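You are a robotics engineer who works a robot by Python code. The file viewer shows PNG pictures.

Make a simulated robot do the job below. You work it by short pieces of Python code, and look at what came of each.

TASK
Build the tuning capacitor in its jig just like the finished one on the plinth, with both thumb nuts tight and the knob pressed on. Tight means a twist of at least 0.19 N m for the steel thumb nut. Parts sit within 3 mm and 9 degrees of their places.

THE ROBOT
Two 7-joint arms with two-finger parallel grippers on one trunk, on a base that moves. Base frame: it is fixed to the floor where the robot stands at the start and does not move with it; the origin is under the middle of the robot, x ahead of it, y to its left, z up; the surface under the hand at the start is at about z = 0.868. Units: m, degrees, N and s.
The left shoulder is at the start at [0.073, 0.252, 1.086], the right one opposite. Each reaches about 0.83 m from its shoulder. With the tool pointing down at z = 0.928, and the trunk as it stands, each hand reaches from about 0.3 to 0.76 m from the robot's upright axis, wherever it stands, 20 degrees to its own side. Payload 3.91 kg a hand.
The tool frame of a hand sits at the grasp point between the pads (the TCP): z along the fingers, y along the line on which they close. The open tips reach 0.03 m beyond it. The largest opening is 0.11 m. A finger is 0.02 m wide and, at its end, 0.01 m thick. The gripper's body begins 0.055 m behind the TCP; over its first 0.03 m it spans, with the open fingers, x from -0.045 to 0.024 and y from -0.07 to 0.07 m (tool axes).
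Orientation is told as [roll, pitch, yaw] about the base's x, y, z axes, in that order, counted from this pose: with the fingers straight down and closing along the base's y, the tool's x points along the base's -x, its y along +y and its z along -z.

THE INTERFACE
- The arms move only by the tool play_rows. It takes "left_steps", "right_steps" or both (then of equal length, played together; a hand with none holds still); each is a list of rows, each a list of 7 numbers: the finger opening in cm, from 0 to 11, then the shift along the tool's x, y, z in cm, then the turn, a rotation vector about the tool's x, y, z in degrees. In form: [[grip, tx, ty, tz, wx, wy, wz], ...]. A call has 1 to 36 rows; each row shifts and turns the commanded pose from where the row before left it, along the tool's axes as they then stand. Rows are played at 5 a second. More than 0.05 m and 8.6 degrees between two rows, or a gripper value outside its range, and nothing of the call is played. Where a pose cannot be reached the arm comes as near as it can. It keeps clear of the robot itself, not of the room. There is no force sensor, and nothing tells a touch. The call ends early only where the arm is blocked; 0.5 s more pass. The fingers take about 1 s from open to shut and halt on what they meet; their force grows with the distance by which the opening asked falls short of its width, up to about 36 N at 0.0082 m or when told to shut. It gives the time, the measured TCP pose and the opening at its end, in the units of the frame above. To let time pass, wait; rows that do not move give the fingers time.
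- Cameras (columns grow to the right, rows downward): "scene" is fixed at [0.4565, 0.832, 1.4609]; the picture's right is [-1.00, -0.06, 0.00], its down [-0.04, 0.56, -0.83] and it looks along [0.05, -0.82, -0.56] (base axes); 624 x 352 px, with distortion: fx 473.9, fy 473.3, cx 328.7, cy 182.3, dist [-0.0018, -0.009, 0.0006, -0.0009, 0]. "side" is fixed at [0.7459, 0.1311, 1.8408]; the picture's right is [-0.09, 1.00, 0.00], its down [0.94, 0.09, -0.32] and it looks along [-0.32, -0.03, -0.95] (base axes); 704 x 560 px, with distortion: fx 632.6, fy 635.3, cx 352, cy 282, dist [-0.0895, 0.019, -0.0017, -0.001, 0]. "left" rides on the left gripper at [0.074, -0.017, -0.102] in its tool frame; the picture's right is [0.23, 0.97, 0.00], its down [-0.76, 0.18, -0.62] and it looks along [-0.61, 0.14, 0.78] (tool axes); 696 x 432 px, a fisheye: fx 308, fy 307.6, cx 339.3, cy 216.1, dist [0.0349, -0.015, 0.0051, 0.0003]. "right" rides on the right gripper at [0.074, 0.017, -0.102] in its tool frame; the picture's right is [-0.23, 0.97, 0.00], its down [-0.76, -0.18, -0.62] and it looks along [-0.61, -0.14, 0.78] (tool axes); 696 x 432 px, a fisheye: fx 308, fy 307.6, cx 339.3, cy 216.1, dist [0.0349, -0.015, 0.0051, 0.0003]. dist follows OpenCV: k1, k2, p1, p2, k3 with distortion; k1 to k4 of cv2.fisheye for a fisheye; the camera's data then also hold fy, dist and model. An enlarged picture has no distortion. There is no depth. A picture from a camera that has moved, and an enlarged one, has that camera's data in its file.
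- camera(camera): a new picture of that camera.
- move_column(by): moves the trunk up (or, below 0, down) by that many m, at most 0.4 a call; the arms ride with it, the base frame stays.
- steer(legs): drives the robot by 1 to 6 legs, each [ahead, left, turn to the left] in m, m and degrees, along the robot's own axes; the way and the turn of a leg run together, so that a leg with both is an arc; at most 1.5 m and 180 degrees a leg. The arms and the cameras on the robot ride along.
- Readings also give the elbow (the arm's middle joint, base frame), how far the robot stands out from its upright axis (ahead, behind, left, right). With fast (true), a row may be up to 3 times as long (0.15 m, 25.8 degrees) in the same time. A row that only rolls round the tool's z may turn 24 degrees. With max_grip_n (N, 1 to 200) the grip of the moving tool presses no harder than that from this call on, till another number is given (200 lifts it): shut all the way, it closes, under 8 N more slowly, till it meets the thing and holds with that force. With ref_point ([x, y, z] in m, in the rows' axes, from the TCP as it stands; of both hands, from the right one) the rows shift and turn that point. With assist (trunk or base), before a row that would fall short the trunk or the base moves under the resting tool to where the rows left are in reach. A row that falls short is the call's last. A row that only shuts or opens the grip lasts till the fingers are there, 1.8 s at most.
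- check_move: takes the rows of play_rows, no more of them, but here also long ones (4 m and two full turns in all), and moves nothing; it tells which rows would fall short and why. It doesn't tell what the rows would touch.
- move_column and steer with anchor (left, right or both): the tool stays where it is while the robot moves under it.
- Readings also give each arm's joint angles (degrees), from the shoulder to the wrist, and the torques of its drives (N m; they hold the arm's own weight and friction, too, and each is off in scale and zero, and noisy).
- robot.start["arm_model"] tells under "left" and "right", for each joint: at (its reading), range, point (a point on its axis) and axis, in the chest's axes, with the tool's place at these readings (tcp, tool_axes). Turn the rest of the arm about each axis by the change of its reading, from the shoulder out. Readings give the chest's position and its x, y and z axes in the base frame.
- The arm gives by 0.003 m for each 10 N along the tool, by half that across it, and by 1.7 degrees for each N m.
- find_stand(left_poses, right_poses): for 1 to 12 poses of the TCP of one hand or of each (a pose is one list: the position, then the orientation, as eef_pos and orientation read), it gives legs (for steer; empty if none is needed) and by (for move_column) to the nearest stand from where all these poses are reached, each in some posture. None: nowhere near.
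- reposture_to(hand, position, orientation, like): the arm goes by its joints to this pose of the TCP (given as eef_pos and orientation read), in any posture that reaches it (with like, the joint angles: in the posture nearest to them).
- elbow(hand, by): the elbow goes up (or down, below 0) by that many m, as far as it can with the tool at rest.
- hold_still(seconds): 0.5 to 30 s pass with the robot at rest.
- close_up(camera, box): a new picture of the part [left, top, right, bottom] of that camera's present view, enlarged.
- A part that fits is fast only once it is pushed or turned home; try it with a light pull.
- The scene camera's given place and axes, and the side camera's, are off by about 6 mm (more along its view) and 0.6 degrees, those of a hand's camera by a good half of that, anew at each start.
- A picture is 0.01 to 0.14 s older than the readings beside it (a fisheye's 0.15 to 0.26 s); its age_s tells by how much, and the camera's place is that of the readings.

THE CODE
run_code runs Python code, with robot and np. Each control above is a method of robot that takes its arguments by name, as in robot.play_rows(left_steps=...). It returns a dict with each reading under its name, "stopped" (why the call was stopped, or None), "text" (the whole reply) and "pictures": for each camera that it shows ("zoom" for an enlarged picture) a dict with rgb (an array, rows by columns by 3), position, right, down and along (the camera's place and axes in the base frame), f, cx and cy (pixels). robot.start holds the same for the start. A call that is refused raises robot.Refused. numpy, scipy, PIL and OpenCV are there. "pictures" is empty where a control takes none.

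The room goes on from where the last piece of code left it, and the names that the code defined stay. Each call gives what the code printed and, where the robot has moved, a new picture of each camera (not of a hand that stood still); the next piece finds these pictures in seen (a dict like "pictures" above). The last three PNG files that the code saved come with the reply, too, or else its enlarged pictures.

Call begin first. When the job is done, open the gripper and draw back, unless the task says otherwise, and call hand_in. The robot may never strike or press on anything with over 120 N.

Request:
begin()

```text
The code runs in /workdir/runs/start0.
time: 0.0
left_eef_pos: [0.3589, 0.3422, 1.2149]
left_orientation: [-0.1, 0.0, 0.0]
left_grip_width: 0.11
left_joint angles: [25.6, 128.2, 39.8, 105.0, -43.0, 104.9, -142.7]
left_joint torques: [7.87, 9.16, 4.78, -4.77, 0.01, -0.1, 0.05]
left_elbow: [0.1162, 0.5019, 1.3033]
right_eef_pos: [0.4318, 0.0051, 1.1737]
right_orientation: [0.0, 0.0, 0.0]
right_grip_width: 0.1098
right_joint angles: [145.3, 7.8, -71.8, 82.5, -66.7, 112.9, -96.5]
right_joint torques: [17.51, 1.68, 8.69, -2.06, 0.19, -0.04, 0.09]
right_elbow: [0.3741, -0.2689, 1.2337]
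trunk travel left (down, up): [-0.35, 0.164]
robot x, y, heading: [0.0001, -0.0003, -0.2]
stands out: [0.48, 0.306, 0.583, 0.339]
chest position: [0.0565, -0.0001, 1.0969]
chest axes: [[0.8595, 0.0, -0.5112], [0.0, 1.0, 0.0], [0.5112, 0.0, 0.8595]]
at 0 s; pictures: scene, right, left, side
```

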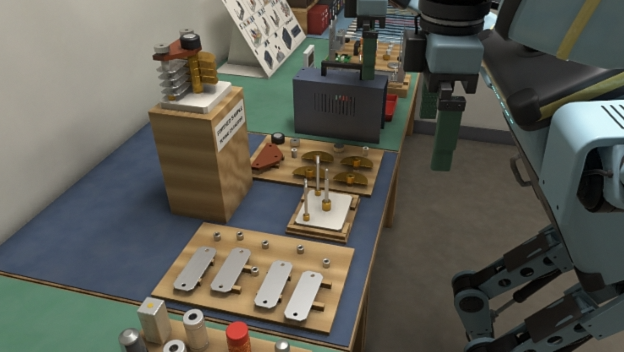

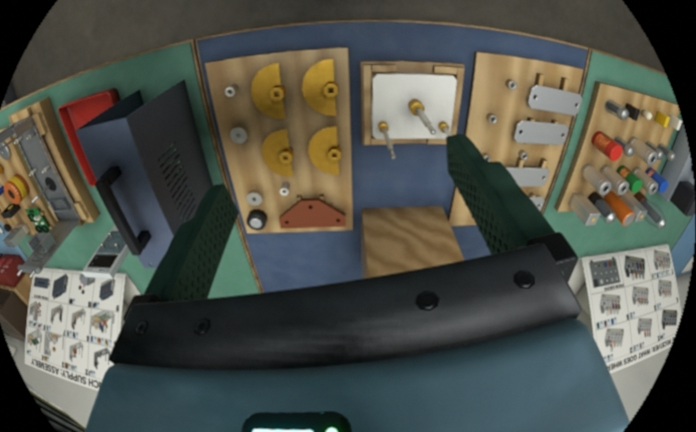

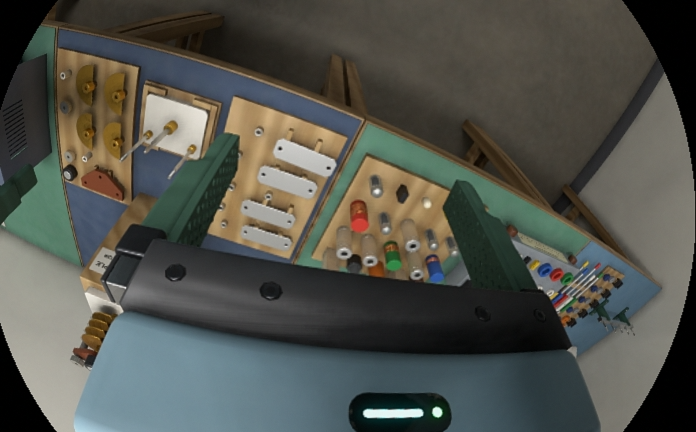

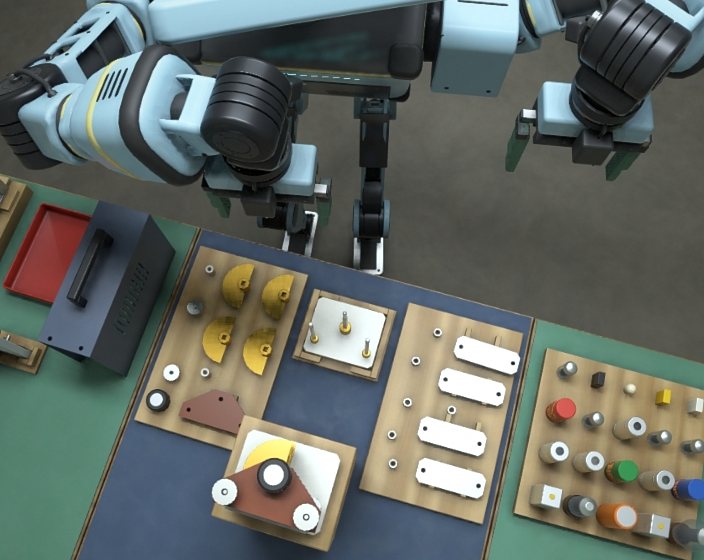

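```python
import cv2, os
from PIL import Image
def save(img,name):
    Image.fromarray(np.asarray(img).astype(np.uint8)).save(name)
r=robot.close_up(camera="scene", box=[135,20,255,125]); save(r['pictures']['zoom']['rgb'],'a.png'); print(r['text']); print({k:(v if k!='rgb' else v.shape) for k,v in r['pictures']['zoom'].items()})
r=robot.close_up(camera="side", box=[200,410,360,555]); save(r['pictures']['zoom']['rgb'],'b.png')
r=robot.close_up(camera="side", box=[125,235,325,455]); save(r['pictures']['zoom']['rgb'],'c.png')
print(robot.start.keys())
print(robot.start['arm_model'])
```

```text
3.32 times; it has an f, cx and cy of its own
{'position': array([0.4565, 0.832 , 1.4609]), 'right': array([-0.9979, -0.0643,  0.    ]), 'down': array([-0.0363,  0.5637, -0.8252]), 'along': array([ 0.053 , -0.8235, -0.5649]), 'f': 1575.2, 'cx': 756.5, 'cy': 540.8, 'age_s': 0.09, 'rgb': (350, 624, 3)}
dict_keys(['stopped', 'text', 'time', 'left_eef_pos', 'left_orientation', 'left_grip_width', 'left_joint angles', 'left_joint torques', 'left_elbow', 'right_eef_pos', 'right_orientation', 'right_grip_width', 'right_joint angles', 'right_joint torques', 'right_elbow', 'trunk travel left (down, up)', 'robot x, y, heading', 'stands out', 'chest position', 'chest axes', 'pictures', 'arm_model'])
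{'left': {'at': [25.61, 128.21, 39.79, 105.03, -42.97, 104.92, -142.66], 'range': [[-66.0, 170.0], [-23.0, 147.0], [-147.0, 147.0], [2.0, 144.0], [-164.0, 164.0], [-115.0, 115.0], [-172.0, 172.0]], 'point': [[0.02, 0.182, 0.0], [0.02, 0.252, 0.0], [-0.0067, 0.3304, 0.0557], [-0.0547, 0.5016, 0.2092], [-0.0068, 0.4637, 0.2918], [0.1036, 0.3412, 0.4201], [0.1318, 0.3412, 0.3728]], 'axis': [[0.0, -1.0, 0.0], [0.9018, 0.0, 0.4322], [0.2674, -0.7857, -0.5578], [0.8381, 0.4753, -0.2678], [-0.5286, 0.5861, -0.614], [0.5213, 0.795, 0.3101], [-0.5112, 0.0, 0.8595]], 'slides': [False, False, False, False, False, False, False], 'tcp': [0.2008, 0.3413, 0.2568], 'tool_axes': [[-0.8595, 0.0001, -0.5112], [0.0, 1.0, 0.0001], [0.5112, 0.0, -0.8595]]}, 'right': {'at': [145.3, 7.82, -71.78, 82.53, -66.74, 112.87, -96.55], 'range': [[-66.0, 170.0], [-23.0, 147.0], [-147.0, 147.0], [2.0, 144.0], [-164.0, 164.0], [-115.0, 115.0], [-172.0, 172.0]], 'point': [[0.02, -0.182, 0.0], [0.02, -0.252, 0.0], [0.0763, -0.2656, 0.0813], [0.2022, -0.269, 0.2796], [0.209, -0.1868, 0.3408], [0.1863, 0.0045, 0.4218], [0.2145, 0.0045, 0.3745]], 'axis': [[0.0, -1.0, 0.0], [0.8221, 0.0, -0.5693], [0.564, -0.136, 0.8145], [-0.8051, -0.3098, 0.5058], [-0.1086, 0.9154, 0.3877], [-0.8536, 0.114, -0.5083], [0.5117, 0.0001, -0.8592]], 'slides': [False, False, False, False, False, False, False], 'tcp': [0.2835, 0.0045, 0.2586], 'tool_axes': [[-0.8592, -0.0001, -0.5117], [-0.0001, 1.0, 0.0], [0.5117, 0.0001, -0.8592]]}}
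at 0 s; pictures: a.png, b.png, c.png
```

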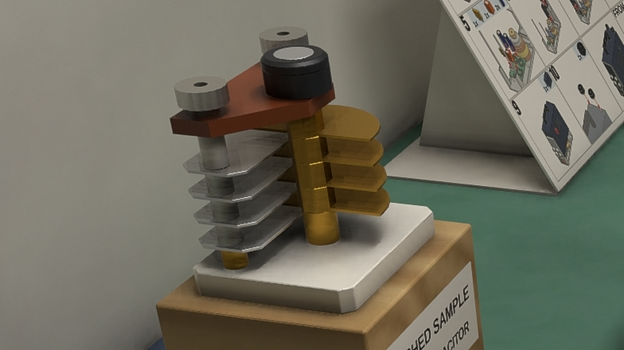

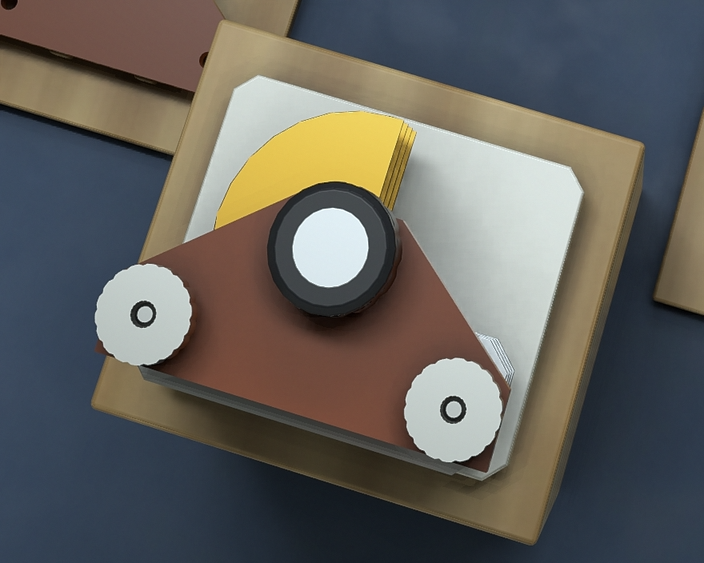

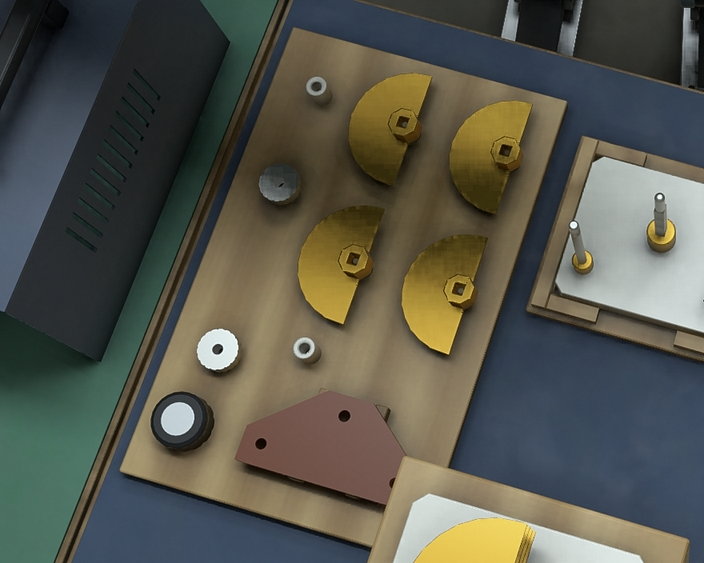

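```python
r=robot.close_up(camera="side", box=[285,275,405,390]); save(r['pictures']['zoom']['rgb'],'a.png')
r=robot.close_up(camera="side", box=[350,295,540,530]); save(r['pictures']['zoom']['rgb'],'b.png')
r=robot.close_up(camera="scene", box=[240,120,390,250]); save(r['pictures']['zoom']['rgb'],'c.png')
```

```text
at 0 s; pictures: a.png, b.png, c.png
```

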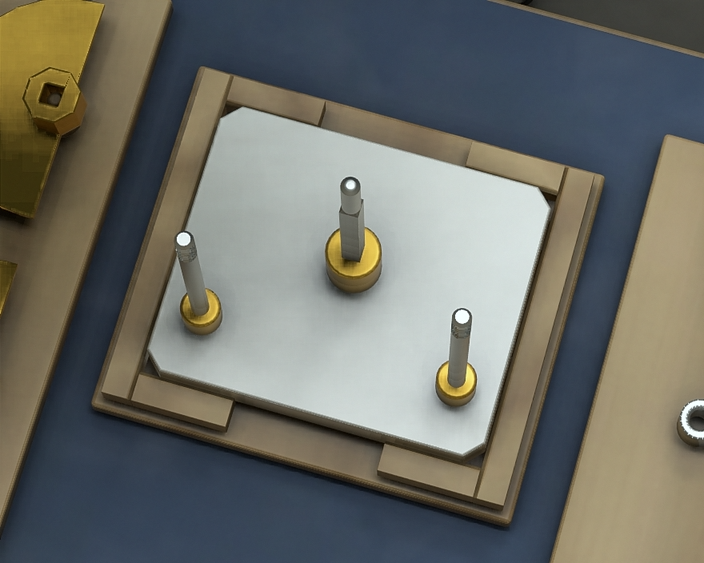

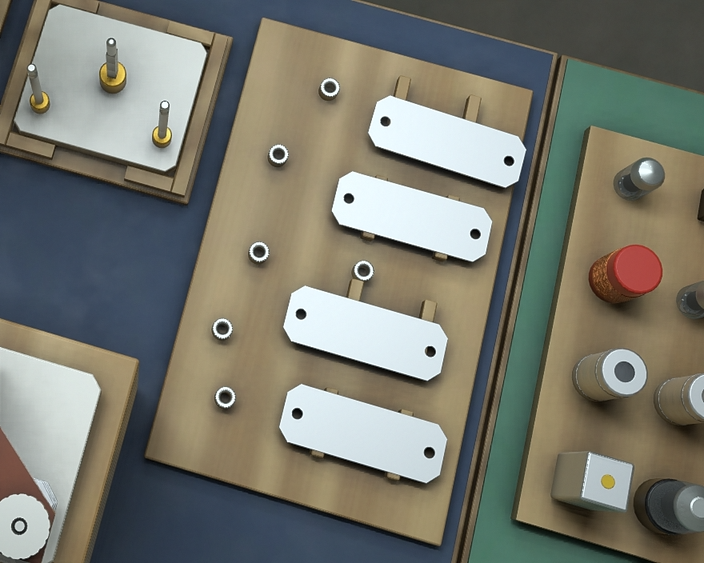

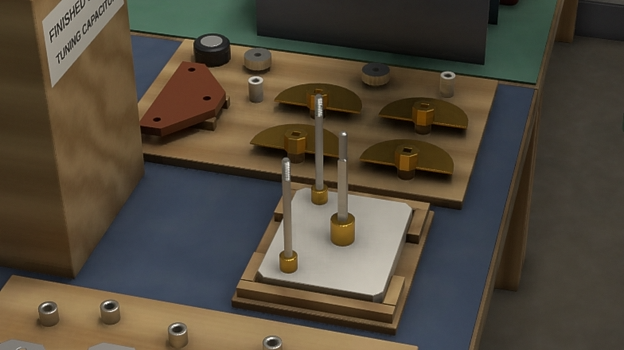

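```python
r=robot.close_up(camera="scene", box=[145,215,365,340]); save(r['pictures']['zoom']['rgb'],'a.png')
r=robot.close_up(camera="scene", box=[148,50,228,110]); save(r['pictures']['zoom']['rgb'],'b.png')
r=robot.close_up(camera="scene", box=[195,90,275,160]); save(r['pictures']['zoom']['rgb'],'c.png')
```

```text
at 0 s; pictures: a.png, b.png, c.png
```

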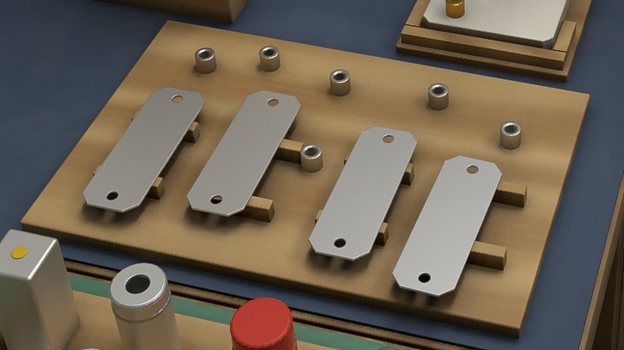

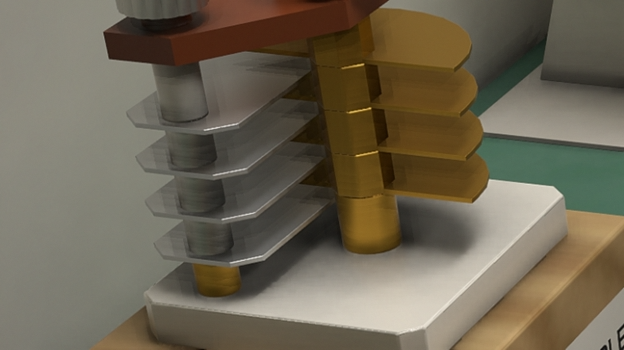

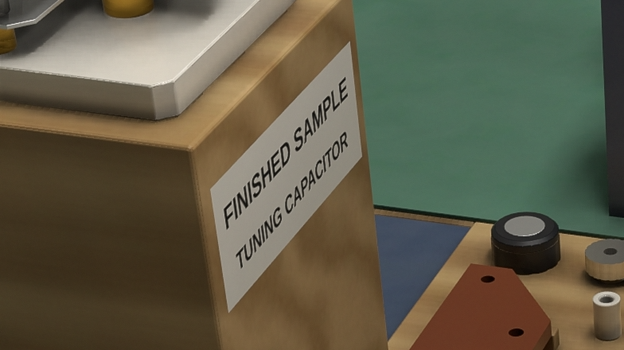

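```python
import time
r=robot.close_up(camera="side", box=[150,250,250,330]); save(r['pictures']['zoom']['rgb'],'a.png')
r=robot.close_up(camera="side", box=[135,345,245,435]); save(r['pictures']['zoom']['rgb'],'b.png')
r=robot.close_up(camera="scene", box=[265,125,375,185]); save(r['pictures']['zoom']['rgb'],'c.png')
print({k:{kk:vv for kk,vv in v.items() if kk!='rgb'} for k,v in robot.start['pictures'].items()})
```

```text
{'scene': {'position': array([0.4565, 0.832 , 1.4609]), 'right': array([-0.9979, -0.0643,  0.    ]), 'down': array([-0.0363,  0.5637, -0.8252]), 'along': array([ 0.053 , -0.8235, -0.5649]), 'f': 473.9, 'cx': 328.7, 'cy': 182.3, 'fy': 473.3, 'dist': array([-0.0018, -0.009 ,  0.0006, -0.0009,  0.    ]), 'model': 'radial', 'age_s': 0.09}, 'right': {'position': array([0.3584, 0.0205, 1.2749]), 'right': array([ 0.2265,  0.974 , -0.0013]), 'down': array([ 0.7613, -0.1762,  0.6241]), 'along': array([ 0.6077, -0.1424, -0.7813]), 'f': 308.0, 'cx': 339.3, 'cy': 216.1, 'fy': 307.6, 'dist': array([ 0.0349, -0.015 ,  0.0051,  0.0003]), 'model': 'fisheye', 'age_s': 0.212}, 'left': {'position': array([0.2853, 0.3243, 1.3175]), 'right': array([-2.278e-01,  9.737e-01, -4.000e-04]), 'down': array([0.7607, 0.1782, 0.6243]), 'along': array([ 0.6079,  0.142 , -0.7812]), 'f': 308.0, 'cx': 339.3, 'cy': 216.1, 'fy': 307.6, 'dist': array([ 0.0349, -0.015 ,  0.0051,  0.0003]), 'model': 'fisheye', 'age_s': 0.211}, 'side': {'position': array([0.7459, 0.1311, 1.8408]), 'right': array([-0.0912,  0.9958,  0.    ]), 'down': array([ 0.9422,  0.0863, -0.3239]), 'along': array([-0.3225, -0.0295, -0.9461]), 'f': 632.6, 'cx': 352.0, 'cy': 282.0, 'fy': 635.3, 'dist': array([-0.0895,  0.019 , -0.0017, -0.001 ,  0.    ]), 'model': 'radial', 'age_s': 0.094}}
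at 0 s; pictures: a.png, b.png, c.png
```

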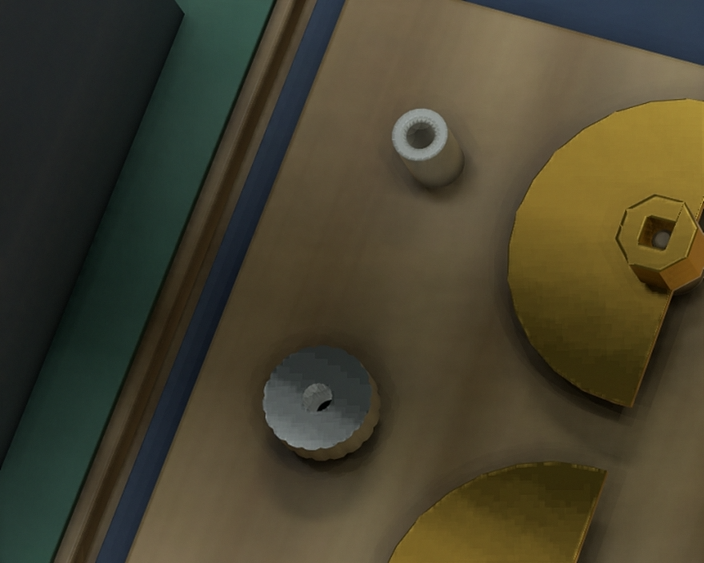

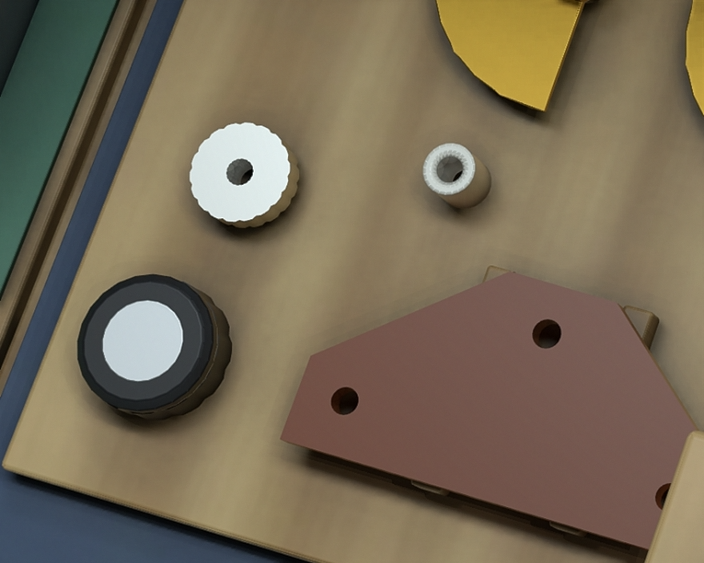

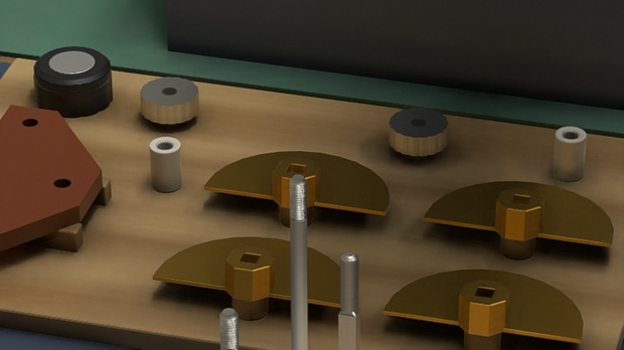

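```python
lib = r'''
import numpy as np, cv2, time, pickle
from PIL import Image, ImageDraw
from scipy.spatial.transform import Rotation as Rot
from scipy.optimize import least_squares
np.set_printoptions(precision=4, suppress=True, linewidth=160)
def save(img,name):
    Image.fromarray(np.clip(np.asarray(img),0,255).astype(np.uint8)).save(name)
def camR(p): 
    M=np.array([p['right'],p['down'],p['along']],float).T
    u,s,vt=np.linalg.svd(M); return u@vt
def cam_ray(p,uv):
    uv=np.asarray(uv,float).reshape(-1,2)
    fy=p.get('fy',p['f'])
    K=np.array([[p['f'],0,p['cx']],[0,fy,p['cy']],[0,0,1.]])
    m=p.get('model')
    if m=='fisheye':
        x=(uv[:,0]-p['cx'])/p['f']; y=(uv[:,1]-p['cy'])/fy
        td=np.hypot(x,y); k=p['dist']; t=td.copy()
        for _ in range(20):
            t=td/(1+k[0]*t**2+k[1]*t**4+k[2]*t**6+k[3]*t**8)
        s=np.sin(t)/np.maximum(td,1e-12)
        d=np.c_[x*s,y*s,np.cos(t)]
    elif m=='radial':
        n=cv2.undistortPoints(uv.reshape(-1,1,2),K,np.array(p['dist'],float)).reshape(-1,2)
        d=np.c_[n,np.ones(len(n))]
    else:
        d=np.c_[(uv[:,0]-p['cx'])/p['f'],(uv[:,1]-p['cy'])/fy,np.ones(len(uv))]
    return d/np.linalg.norm(d,axis=1,keepdims=True)
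def ray(p,uv):
    return cam_ray(p,uv)@camR(p).T
def cam_proj(p,c):
    c=np.asarray(c,float).reshape(-1,3)
    fy=p.get('fy',p['f']); m=p.get('model')
    if m=='fisheye':
        r=np.hypot(c[:,0],c[:,1]); t=np.arctan2(r,c[:,2]); k=p['dist']
        td=t*(1+k[0]*t**2+k[1]*t**4+k[2]*t**6+k[3]*t**8); s=td/np.maximum(r,1e-12)
        x=c[:,0]*s; y=c[:,1]*s
    else:
        x=c[:,0]/c[:,2]; y=c[:,1]/c[:,2]
        if m=='radial':
            k1,k2,p1,p2,k3=p['dist']; r2=x*x+y*y; g=1+k1*r2+k2*r2**2+k3*r2**3
            x,y=x*g+2*p1*x*y+p2*(r2+2*x*x), y*g+p1*(r2+2*y*y)+2*p2*x*y
    return np.c_[p['f']*x+p['cx'],fy*y+p['cy']]
def proj(p,X):
    X=np.asarray(X,float).reshape(-1,3)
    return cam_proj(p,(X-p['position'])@camR(p))
def onz(p,uv,z):
    d=ray(p,uv); t=(z-p['position'][2])/d[:,2]
    o=p['position']+d*t[:,None]
    return o[0] if len(o)==1 else o
def tri(obs):
    A=np.zeros((3,3)); b=np.zeros(3); L=[]
    for p,uv in obs:
        d=ray(p,uv)[0]; M=np.eye(3)-np.outer(d,d); A+=M; b+=M@p['position']; L.append((M,p['position']))
    X=np.linalg.solve(A,b)
    return X,np.array([np.linalg.norm(M@(X-o)) for M,o in L])
R0=np.diag([-1.,1,-1])
def ori2R(o): return Rot.from_euler('xyz',o,degrees=True).as_matrix()@R0
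def R2ori(R): return Rot.from_matrix(R@R0.T).as_euler('xyz',degrees=True)
'''
open('/workdir/lib1.py','w').write(lib); exec(lib)
def zoom(cam,box,name=None):
    r=robot.close_up(camera=cam, box=[int(round(b)) for b in box]); p=r['pictures']['zoom']
    if name: save(p['rgb'],name)
    return p
zs=zoom('side',[285,275,405,390]); zc=zoom('scene',[240,120,390,250])
for n,a,b in [('postR',(184,239),(319.5,97)),('shaft',(350,185),(344,134)),('postL',(461,316),(286.5,160)),
              ('collarR',(200,307),(319.5,191)),('collarS',(353,253),(343,219)),('collarL',(456,379),(288.5,256))]:
    print(n,tri([(zs,a),(zc,b)]))
S=robot.start['pictures']
for n,a,b in [('knob sample',(274,475),(190,36.5)),('nutL',(306,517),(161,45)),('nutR',(225,492),(186,31)),('plinth c1',(355.5,449),(206,117.5)),('plinth c2',(244,415),(243,87))]:
    print(n,tri([(S['side'],a),(S['scene'],b)]))
```

```text
postR (array([0.5248, 0.0537, 0.9887]), array([0.0029, 0.0029]))
shaft (array([0.5043, 0.0991, 0.9873]), array([0.0028, 0.0028]))
postL (array([0.54  , 0.134 , 0.9878]), array([0.003, 0.003]))
collarR (array([0.5252, 0.0538, 0.9065]), array([0.0036, 0.0036]))
collarS (array([0.5051, 0.0993, 0.9148]), array([0.0028, 0.0028]))
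collarL (array([0.5404, 0.1345, 0.9072]), array([0.0034, 0.0034]))
knob sample (array([0.7357, 0.0563, 1.2153]), array([0.003, 0.003]))
nutL (array([0.772 , 0.0912, 1.2116]), array([0.0042, 0.0042]))
nutR (array([0.7568, 0.0112, 1.2107]), array([0.0039, 0.0039]))
plinth c1 (array([0.6997, 0.1328, 1.1052]), array([0.0066, 0.0066]))
plinth c2 (array([ 0.6701, -0.0006,  1.1031]), array([0.003, 0.003]))
at 0 s; pictures: 014_zoom.png, 015_zoom.png
```

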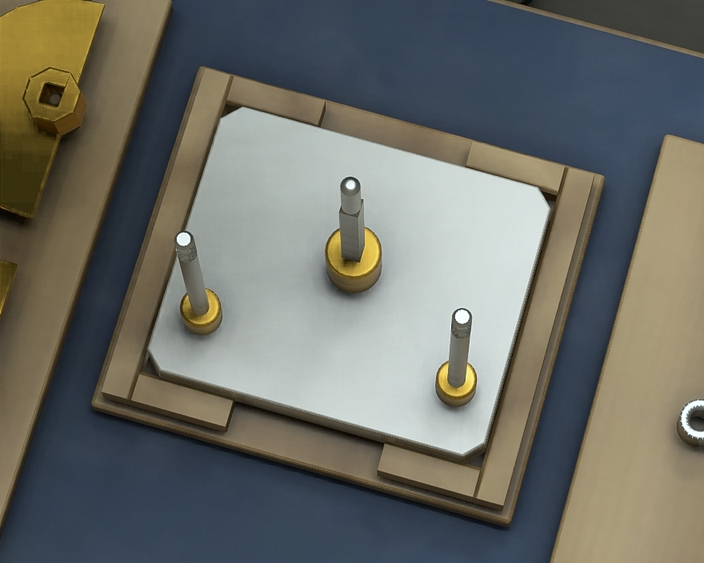

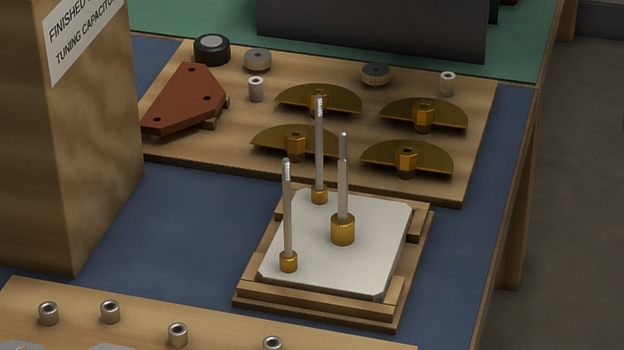

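```python
lib2 = r'''
def upd(r):
    global last
    last=r
    if r.get('stopped'): print('STOPPED:',r['stopped'])
    return r
def meas(h,r=None):
    r=r or last
    return np.array(r[h+'_eef_pos'],float), ori2R(r[h+'_orientation'])
def yawR(y,p=0,r=0): return ori2R([r,p,y])
def path_rows(p,R,p1,R1,g,step=0.025,astep=7.5,ease=True,n=None):
    p1=np.asarray(p1,float); d=p1-p; rv=Rot.from_matrix(R.T@R1).as_rotvec(); a=np.degrees(np.linalg.norm(rv))
    onlyroll = np.linalg.norm(d)<1e-9 and np.hypot(rv[0],rv[1])<1e-9
    need=max(np.linalg.norm(d)/step,a/astep)
    if n is None: n=max(1,int(np.ceil(need-1e-9)))
    if ease and n>=3:
        w=np.array([0.35,0.7]+[1.0]*(n-2)+[0.7,0.35])
    else: w=np.ones(n)
    s=np.cumsum(w)/w.sum(); rows=[]; pp=p.copy(); RR=R.copy()
    for si in s:
        pn=p+d*si; Rn=R@Rot.from_rotvec(rv*si).as_matrix()
        t=RR.T@(pn-pp)*100; wv=np.degrees(Rot.from_matrix(RR.T@Rn).as_rotvec())
        if onlyroll: t=np.zeros(3); wv[:2]=0
        rows.append([float(g)]+[float(x) for x in t]+[float(x) for x in wv]); pp,RR=pn,Rn
    return rows
def apply_rows(p,R,rows):
    for r in rows:
        p=p+R@np.array(r[1:4])/100; R=R@Rot.from_rotvec(np.radians(r[4:7])).as_matrix()
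    return p,R
def play(h,rows,**kw):
    for i in range(0,len(rows),36):
        ch=rows[i:i+36]
        r=upd(robot.play_rows(**{h+'_steps':ch},**kw))
        cmd[h]=apply_rows(*cmd[h],ch); grip[h]=ch[-1][0]
        if r.get('stopped'):
            print(r['text']); cmd[h]=meas(h); raise RuntimeError('stopped')
    return r
def rep(h):
    p,R=meas(h); e=p-cmd[h][0]
    print(h,'pos',p,'ori',np.array(last[h+'_orientation']),'err mm',np.round(e*1000,1),'w',last[h+'_grip_width'],'t',last['time'])
def go(h,p=None,R=None,g=None,d=None,step=0.025,astep=7.5,quiet=False,n=None,**kw):
    p0,R0_=cmd[h]
    p=p0.copy() if p is None else np.array(p,float)
    if d is not None: p=p+np.array(d,float)
    if R is None: R=R0_
    rows=path_rows(p0,R0_,p,R,grip[h] if g is None else g,step,astep,n=n)
    r=play(h,rows,**kw)
    if not quiet: rep(h)
    return r
def chk(h,wps):
    p,R=cmd[h]; rows=[]
    for p1,R1 in wps:
        rows+=path_rows(p,R,p1,R1,grip[h],n=1,ease=False); p,R=np.array(p1,float),R1
    r=robot.check_move(**{h+'_steps':rows}); print(r['text']); return r
def setgrip(h,g,extra=0,**kw):
    r=play(h,[[float(g),0,0,0,0,0,0]]*(1+extra),**kw); print(h,'width',r[h+'_grip_width']); return r
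'''
open('/workdir/lib2.py','w').write(lib2); exec(lib2)
last=robot.start
cmd={h:(np.array(last[h+'_eef_pos'],float),ori2R([0,0,0])) for h in ('left','right')}
grip={'left':11.0,'right':11.0}
chk('right',[((0.47,0.02,1.2),yawR(0,-35))])
r=go('right',(0.47,0.02,1.2),yawR(0,-35))
print(r['text'])
```

```text
right hand would fall short: row 1 (row 1: the arm would meet the robot's body; short by 0.044 m and 31.0 degrees; the last pose is in reach with the trunk moved by 0.05 m; with assist the robot looks for a place from which the rows are in reach)
right pos [0.434  0.0054 1.1762] ori [ 0. -3.  0.] err mm [-36.  -14.6 -23.8] w 0.1098 t 0.7
time: 0.7
left_eef_pos: [0.3586, 0.3423, 1.2151]
left_orientation: [-0.1, 0.0, 0.0]
left_grip_width: 0.11
left_joint angles: [25.7, 128.3, 39.9, 104.9, -42.9, 105.1, -142.7]
left_joint torques: [7.97, 9.72, 4.56, -4.63, 0.04, -0.16, 0.07]
left_elbow: [0.1164, 0.5021, 1.3034]
right_eef_pos: [0.434, 0.0054, 1.1762]
right_orientation: [0.0, -3.0, 0.0]
right_grip_width: 0.1098
right_joint angles: [147.2, 8.2, -73.4, 83.3, -67.7, 111.0, -97.3]
right_joint torques: [17.49, 1.49, 8.17, -2.05, 0.18, -0.01, 0.03]
right_elbow: [0.3671, -0.2708, 1.2395]
right hand out of reach, approached as far as the arm can: row 2 (row 2: the arm would meet the robot's body; short by 0.006 m and 4.0 degrees)
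right joints allow a turn about the tool's z of: [0.0, -70.0]
trunk travel left (down, up): [-0.35, 0.164]
robot x, y, heading: [0.0001, -0.0003, -0.2]
stands out: [0.477, 0.307, 0.582, 0.34]
chest position: [0.0549, -0.0007, 1.0942]
chest axes: [[0.859, 0.0, -0.5119], [0.0, 1.0, 0.0], [0.5119, 0.0, 0.859]]
at 1 s; pictures: scene, right, side
```

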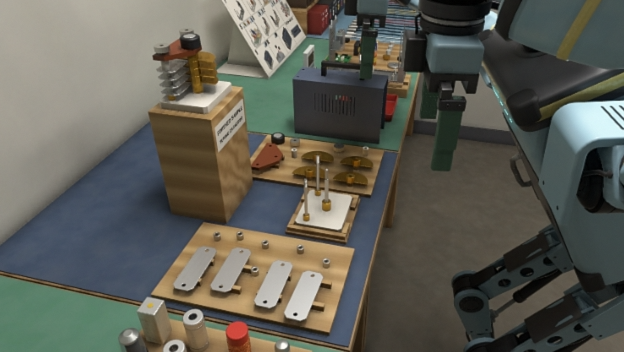

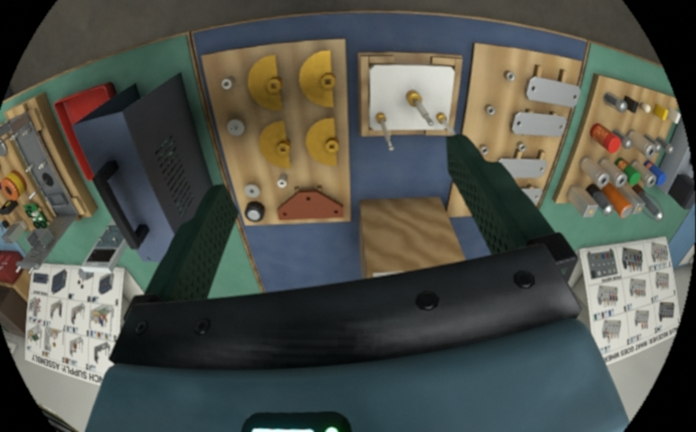

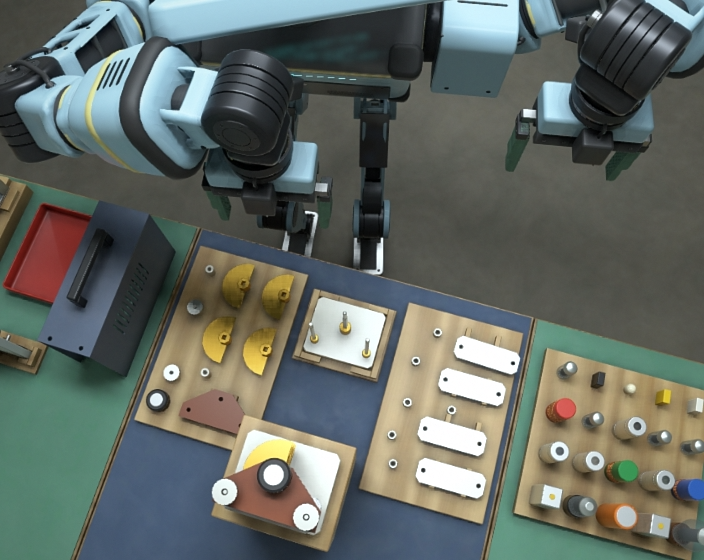

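```python
lib3 = r'''
def short(t): return ('out of reach' in t) or ('fall short' in t) or ('fell short' in t) or ('blocked' in t)
def play(h,rows,check=True,**kw):
    for i in range(0,len(rows),36):
        ch=rows[i:i+36]
        if check and np.abs(np.array(ch)[:,1:]).max()>0:
            c=robot.check_move(**{h+'_steps':ch})
            if short(c['text']): raise RuntimeError('check: '+c['text'])
        r=upd(robot.play_rows(**{h+'_steps':ch},**kw))
        cmd[h]=apply_rows(*cmd[h],ch); grip[h]=ch[-1][0]
        if r.get('stopped') or short(r['text']):
            print(r['text']); cmd[h]=meas(h); raise RuntimeError('stopped')
    return r
AM=robot.start['arm_model']
def fk_chest(h,q):
    m=AM[h]; T=np.eye(4); pts=[]
    for i in range(7):
        a=np.array(m['axis'][i],float); a/=np.linalg.norm(a); P=np.array(m['point'][i])
        pts.append(T[:3,:3]@P+T[:3,3])
        Ri=Rot.from_rotvec(a*np.radians(q[i]-m['at'][i])).as_matrix()
        Ti=np.eye(4); Ti[:3,:3]=Ri; Ti[:3,3]=P-Ri@P; T=T@Ti
    A=np.array(m['tool_axes'],float).T; u,s,vt=np.linalg.svd(A); A=u@vt
    return T[:3,:3]@np.array(m['tcp'])+T[:3,3], T[:3,:3]@A, np.array(pts)
def fk(h,q,r=None):
    r=r or last; C=np.array(r['chest axes'],float).T; c=np.array(r['chest position'])
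    p,R,pts=fk_chest(h,q); return c+C@p, C@R, c+pts@C.T
def iks(h,p,R,n=30,seed=0,q0=None):
    rg=np.array(AM[h]['range']); rs=np.random.RandomState(seed); out=[]
    for k in range(n):
        x0=rs.uniform(rg[:,0],rg[:,1]) if (q0 is None or k>0) else np.clip(q0,rg[:,0]+.1,rg[:,1]-.1)
        def f(q):
            pp,RR,_=fk(h,q); return np.r_[(pp-p)*200,np.degrees(Rot.from_matrix(R.T@RR).as_rotvec())]
        s=least_squares(f,x0,bounds=(rg[:,0],rg[:,1]),max_nfev=60)
        if s.cost<0.01: out.append(s.x)
    return out
'''
open('/workdir/lib3.py','w').write(lib3); exec(lib3)
cmd['right']=meas('right')
for h in ('left','right'):
    print(fk(h,last[h+'_joint angles'])[0],last[h+'_eef_pos'], R2ori(fk(h,last[h+'_joint angles'])[1]))
for yaw in (-100,-55,-10,35,80):
    print('right',yaw); chk('right',[((0.48,0.03,1.08),yawR(0)),((0.53,0.09,1.03),yawR(yaw)),((0.53,0.09,0.935),yawR(yaw))])
for yaw in (-100,-55,-10,35,80):
    print('left',yaw); chk('left',[((0.5,0.3,1.08),yawR(0)),((0.55,0.25,1.03),yawR(yaw)),((0.55,0.25,0.92),yawR(yaw))])
```

```text
[0.3583 0.3405 1.2135] [0.3586, 0.3423, 1.2151] [ 0.0655 -0.0049 -0.0527]
[0.4336 0.0054 1.1747] [0.434, 0.0054, 1.1762] [ 0.1116 -2.996   0.055 ]
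right -100
every row is in reach
right -55
every row is in reach
right -10
every row is in reach
right 35
every row is in reach
right 80
right hand would fall short: row 2, 3 (row 2: joint 7 at its end (1 is at the shoulder); short by 0.019 m and 17.0 degrees; another posture of the arm reaches the last pose; with assist the robot looks for a place from which the rows are in reach)
left -100
left hand would fall short: row 2, 3 (row 2: joint 6, 7 at its end (1 is at the shoulder); short by 0.049 m and 57.0 degrees; another posture of the arm reaches the last pose; with assist the robot looks for a place from which the rows are in reach)
left -55
left hand would fall short: row 2, 3 (row 2: joint 7 at its end (1 is at the shoulder); short by 0.022 m and 14.0 degrees; another posture of the arm reaches the last pose; with assist the robot looks for a place from which the rows are in reach)
left -10
every row is in reach
left 35
every row is in reach
left 80
every row is in reach
at 1 s; pictures: scene, side
```

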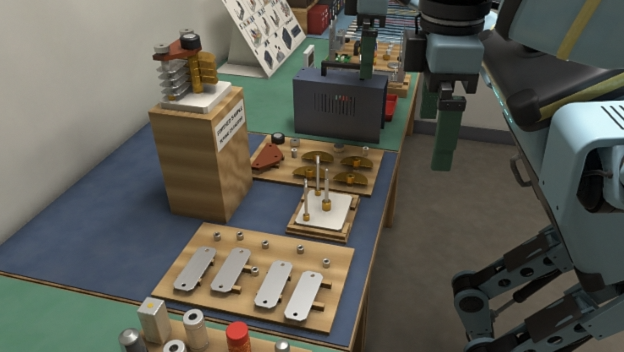

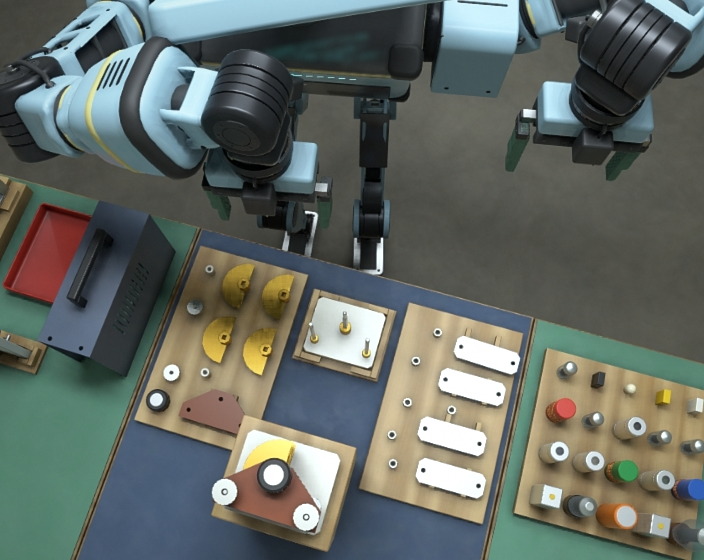

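```python
r=go('right',(0.49,0.06,1.08),yawR(-10))
print(r['pictures'].keys())
p=robot.camera(camera='right')['pictures']['right']
print({k:v for k,v in p.items() if k!='rgb'})
P,R=meas('right'); print(R.T@(p['position']-P), R.T@camR(p))
def zat(cam,X,w=116,name=None,base=None):
    b=base or robot.camera(camera=cam)['pictures'][cam]
    H,W=b['rgb'].shape[:2]; u,v=proj(b,X)[0]; h=w*H/W
    l=min(max(u-w/2,0),W-w); t=min(max(v-h/2,0),H-h)
    return zoom(cam,[l,t,l+w,t+h],name)
z=zat('right',(0.52,0.095,0.945),300,'a.png',p); print({k:v for k,v in z.items() if k!='rgb'})
z=zat('scene',(0.49,0.06,1.1),200,'b.png')
```

```text
right pos [0.49   0.0588 1.0796] ori [-0.3 -0.3 -9.9] err mm [ 0.  -1.2 -0.4] w 0.1098 t 2.4
dict_keys([])
{'position': array([0.4208, 0.0885, 1.1795]), 'right': array([ 0.3885,  0.9215, -0.0034]), 'down': array([ 0.718 , -0.3003,  0.6279]), 'along': array([ 0.5775, -0.2464, -0.7784]), 'f': 308.0, 'cx': 339.3, 'cy': 216.1, 'fy': 307.6, 'dist': array([ 0.0349, -0.015 ,  0.0051,  0.0003]), 'model': 'fisheye', 'age_s': 0.221}
[ 0.0728  0.0168 -0.1004] [[-0.2242 -0.7623 -0.6072]
 [ 0.9745 -0.1757 -0.1393]
 [-0.0005 -0.623   0.7822]]
{'position': array([0.4208, 0.0885, 1.1795]), 'right': array([ 0.3885,  0.9215, -0.0034]), 'down': array([ 0.718 , -0.3003,  0.6279]), 'along': array([ 0.5775, -0.2464, -0.7784]), 'f': 548.2, 'cx': 194.5, 'cy': 581.5, 'age_s': 0.221}
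at 2 s; pictures: scene, right, side, a.png, b.png
```

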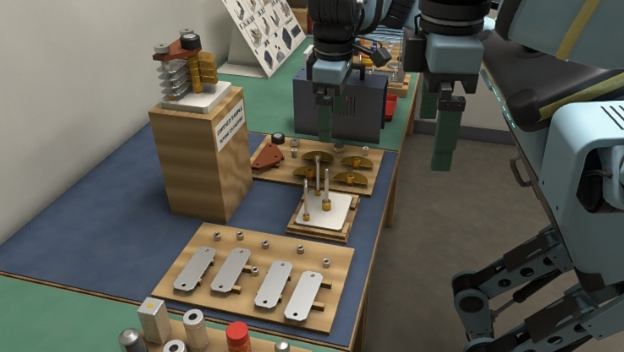

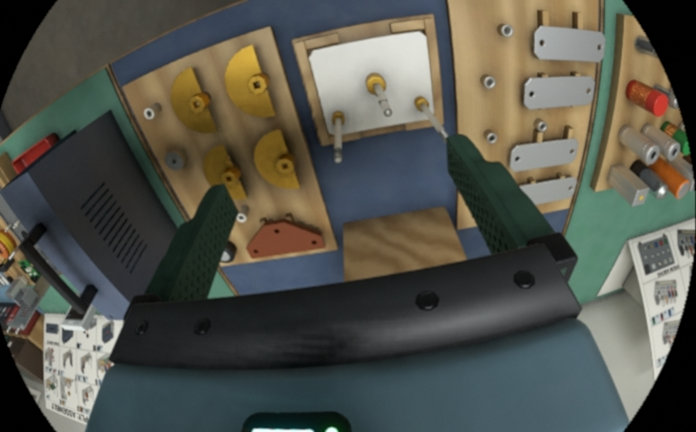

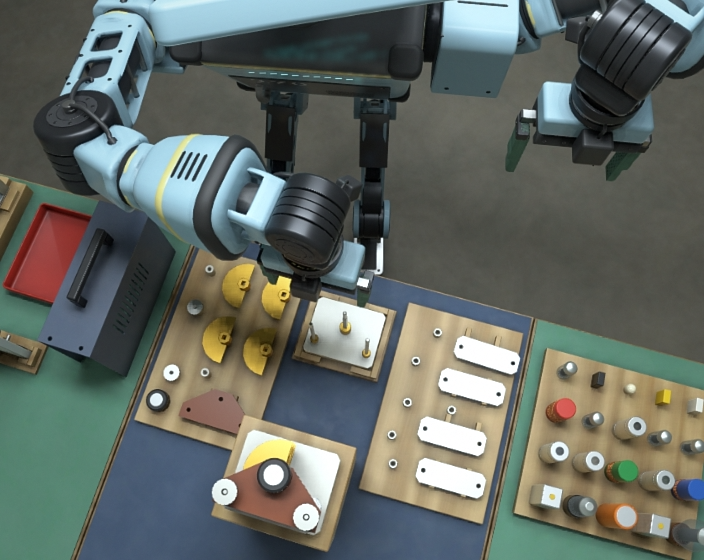

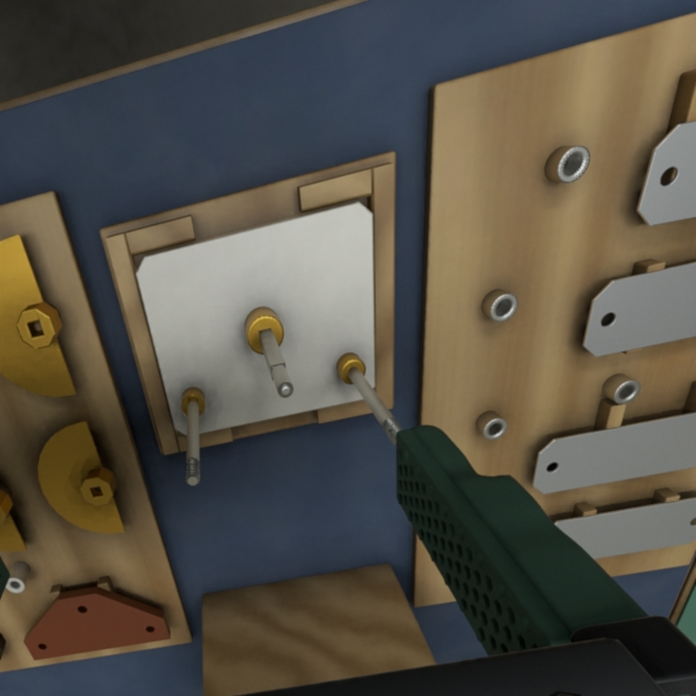

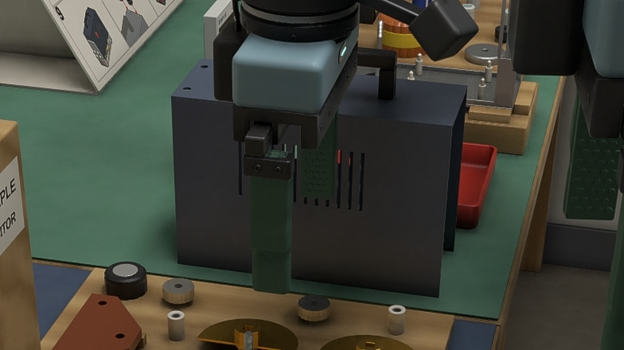

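```python
lib4 = r'''
def ortho(p,c,size=0.04,n=400,ax=None):
    # plane through c; picture right = +y, down = +x (like the side camera) unless ax=(right,down)
    c=np.array(c,float); a,b=(np.array([0,1.,0]),np.array([1.,0,0])) if ax is None else (np.array(ax[0],float),np.array(ax[1],float))
    s=(np.arange(n)-(n-1)/2)*size/n
    X=c+s[None,:,None]*a+s[:,None,None]*b
    uv=proj(p,X.reshape(-1,3)).reshape(n,n,2).astype(np.float32)
    return cv2.remap(np.ascontiguousarray(p['rgb']),uv[...,0],uv[...,1],cv2.INTER_CUBIC)
def gridim(im,size,step=0.005,label=None,lines=False):
    im=im.copy(); n=im.shape[0]; k=int(size/2/step); c=(n-1)/2
    for i in range(-k,k+1):
        u=int(round(c+i*step/size*n))
        col=(255,0,0) if i==0 else (0,255,255)
        if lines:
            ov=im.copy(); cv2.line(ov,(u,0),(u,n),col,1); cv2.line(ov,(0,u),(n,u),col,1); im=cv2.addWeighted(ov,0.45,im,0.55,0)
        else:
            for j in range(-k,k+1):
                v=int(round(c+j*step/size*n)); cv2.circle(im,(u,v),1,(255,0,0) if (i==0 or j==0) else (0,255,255),-1)
    if label: cv2.putText(im,label,(4,14),cv2.FONT_HERSHEY_SIMPLEX,0.45,(255,255,0),1,cv2.LINE_AA)
    return im
def tile(ims,cols):
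    h=max(i.shape[0] for i in ims); w=max(i.shape[1] for i in ims); rows=(len(ims)+cols-1)//cols
    o=np.zeros((rows*h,cols*w,3),np.uint8)
    for k,i in enumerate(ims): o[(k//cols)*h:(k//cols)*h+i.shape[0],(k%cols)*w:(k%cols)*w+i.shape[1]]=i
    return o
def zoom(cam,box,name=None):
    r=robot.close_up(camera=cam, box=[int(round(b)) for b in box]); p=dict(r['pictures']['zoom'])
    if name: save(p['rgb'],name)
    return p
def shot(cam): return dict(robot.camera(camera=cam)['pictures'][cam])
def zat(cam,X,w=116,name=None,base=None):
    b=base or shot(cam)
    H,W=b['rgb'].shape[:2]; u,v=proj(b,X)[0]; h=w*H/W if cam in('scene','side') else w
    l=min(max(u-w/2,0),W-w); t=min(max(v-h/2,0),H-h)
    return zoom(cam,[l,t,l+w,t+h],name)
'''
open('/workdir/lib4.py','w').write(lib4); exec(lib4)
side=S['side']; scene=S['scene']
# rough map from the two fixed cameras
zb=zoom('side',[350,295,540,530]); zc2=zoom('scene',[145,215,365,340])
pairs={'s1':((330,88),(510,129)),'s2':((278,154),(437,91)),'s3':((259,251),(339,76)),'s4':((222,328),(269,52)),'s5':((225,396),(204,55)),'s6':((364,270),(311,151)),
'h1a':((385,121),(473,170)),'h1b':((509,160),(424,278)),'h2a':((348,198),(388,139)),'h2b':((475,234),(340,243)),'h3a':((301,314),(273,103)),'h3b':((430,351),(216,199)),'h4a':((297,413),(177,99)),'h4b':((429,452),(111,196))}
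F={}
for k,(a,b) in pairs.items():
    F[k]=tri([(zb,a),(zc2,b)])[0]; print(k,F[k])
za=zoom('side',[125,235,325,455]); zc3=zoom('scene',[240,120,390,250])
pairs={'l1':((316,86),(447.5,75)),'l2':((304,347),(255.5,80)),'n1':((278,184),(375,69)),'n2':((217,349),(258,55)),'knob':((177,419),(211,41)),
'v1':((403,122),(424,106)),'v2':((506,151),(407,150)),'v3':((354,260),(319,91)),'v4':((458,289),(295,133)),'bR':((261,443),(191,70)),'bS':((344,416),(207,98))}
for k,(a,b) in pairs.items():
    F[k]=tri([(za,a),(zc3,b)])[0]; print(k,F[k])
F['bL']=F['bR']+np.array([0.015,0.08,0])
ims=[]
pr=shot('right')
for k,X in [('h2a',F['h2a']),('s2',F['s2']),('v2',F['v2']),('postR',(0.5248,0.0537,0.9887)),('shaft',(0.5043,0.0991,0.9873)),('collarS',(0.5051,0.0993,0.9148))]:
    z=zat('right',X,100,base=pr); ims.append(gridim(ortho(z,X,0.03,360),0.03,label=k))
save(tile(ims,3),'a.png')
```

```text
s1 [0.4961 0.2417 0.8941]
s2 [0.5438 0.2105 0.8943]
s3 [0.6074 0.2023 0.8959]
s4 [0.6569 0.1825 0.8961]
s5 [0.6979 0.1876 0.8958]
s6 [0.6128 0.269  0.895 ]
h1a [0.5153 0.2783 0.8951]
h1b [0.5339 0.3592 0.8948]
h2a [0.5683 0.2567 0.8958]
h2b [0.5834 0.3382 0.8948]
h3a [0.6438 0.2308 0.8966]
h3b [0.6589 0.3117 0.8963]
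h4a [0.7035 0.2318 0.8973]
h4b [0.719  0.313  0.8962]
l1 [ 0.4299 -0.1231  0.9079]
l2 [ 0.5929 -0.1027  0.9087]
n1 [ 0.4932 -0.137   0.9033]
n2 [ 0.5976 -0.155   0.9035]
knob [ 0.6412 -0.1688  0.9087]
v1 [ 0.4494 -0.0651  0.9113]
v2 [ 0.4617 -0.      0.9104]
v3 [ 0.5378 -0.0813  0.9123]
v4 [ 0.5506 -0.017   0.9117]
bR [ 0.6506 -0.1181  0.9076]
bS [ 0.6302 -0.0733  0.9069]
at 2 s; pictures: a.png
```

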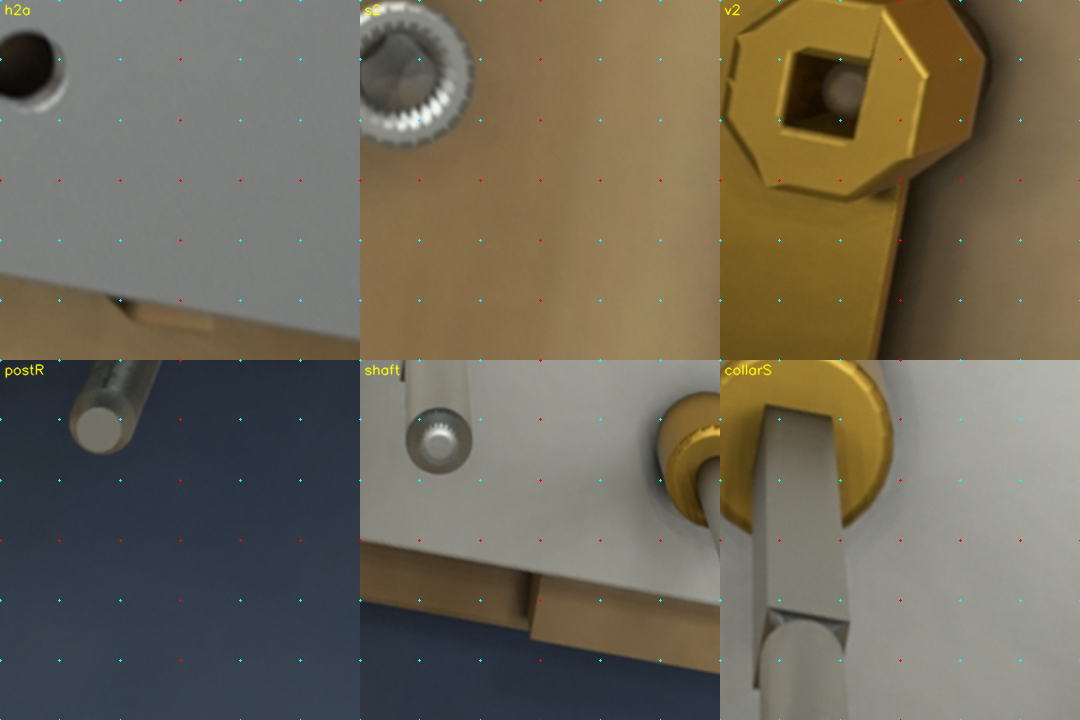

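```python
F['postR']=np.array((0.5248,0.0537,0.9887)); F['postL']=np.array((0.54,0.134,0.9878)); F['shaft']=np.array((0.5043,0.0991,0.9873))
for k in F: F[k]=F[k]+np.array([-0.007,-0.007,0])
print('box top', tri([(side,(88,360)),(scene,(293,80))]), tri([(side,(150,212)),(scene,(387,89))]))
def crop(z,X,half):
    c=np.array(X); pts=c+np.array([[a,b,e] for a in(-half,half) for b in(-half,half) for e in (-half/2,half/2)])
    uv=proj(z,pts); H,W=z['rgb'].shape[:2]
    l,t=np.clip(np.floor(uv.min(0)),0,[W-2,H-2]).astype(int); r,b=np.clip(np.ceil(uv.max(0)),[l+2,t+2],[W,H]).astype(int)
    o=dict(z); o['rgb']=z['rgb'][t:b,l:r].copy(); o['cx']=z['cx']-l; o['cy']=z['cy']-t
    return o
V=[]
def grab(h,keys=None):
    t0=time.time(); rr=robot.camera(camera=h); b=dict(rr['pictures'][h]); v={'h':h,'base':b,'cmd':cmd.get(h),'meas':meas(h) if h in cmd else None,'z':{}}
    H,W=b['rgb'].shape[:2]
    for k in (keys or F):
        u,w=proj(b,F[k])[0]
        if h in cmd:
            c=(F[k]-b['position'])@camR(b)
            if not(25<u<W-25 and 8<w<300-0.0*u and c[2]/np.linalg.norm(c)>0.55): continue
        z=zat(h,F[k],116 if h in cmd else W/6,base=b); v['z'][k]=crop(z,F[k],0.022)
    V.append(v); print(len(V)-1,h,len(v['z']),'%.1fs'%(time.time()-t0)); return v
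grab('right')
for p,y in [((0.54,-0.05,1.07),-10),((0.55,-0.05,1.01),20)]:
    go('right',p,yawR(y)); grab('right')
save(tile([v['base']['rgb'] for v in V],2),'a.png')
```

```text
box top (array([ 0.6095, -0.2339,  1.0234]), array([0.0011, 0.0011])) (array([ 0.3886, -0.192 ,  1.024 ]), array([0.0003, 0.0003]))
0 right 28 40.4s
right pos [ 0.5408 -0.0507  1.0702] ori [-0.2 -0.3 -9.9] err mm [ 0.8 -0.7  0.2] w 0.1098 t 4.2
1 right 18 23.6s
right pos [ 0.5524 -0.0489  1.0094] ori [-0.1 -0.2 19.9] err mm [ 2.4  1.1 -0.6] w 0.1098 t 5.7
2 right 23 29.9s
at 6 s; pictures: scene, right, side, a.png
```

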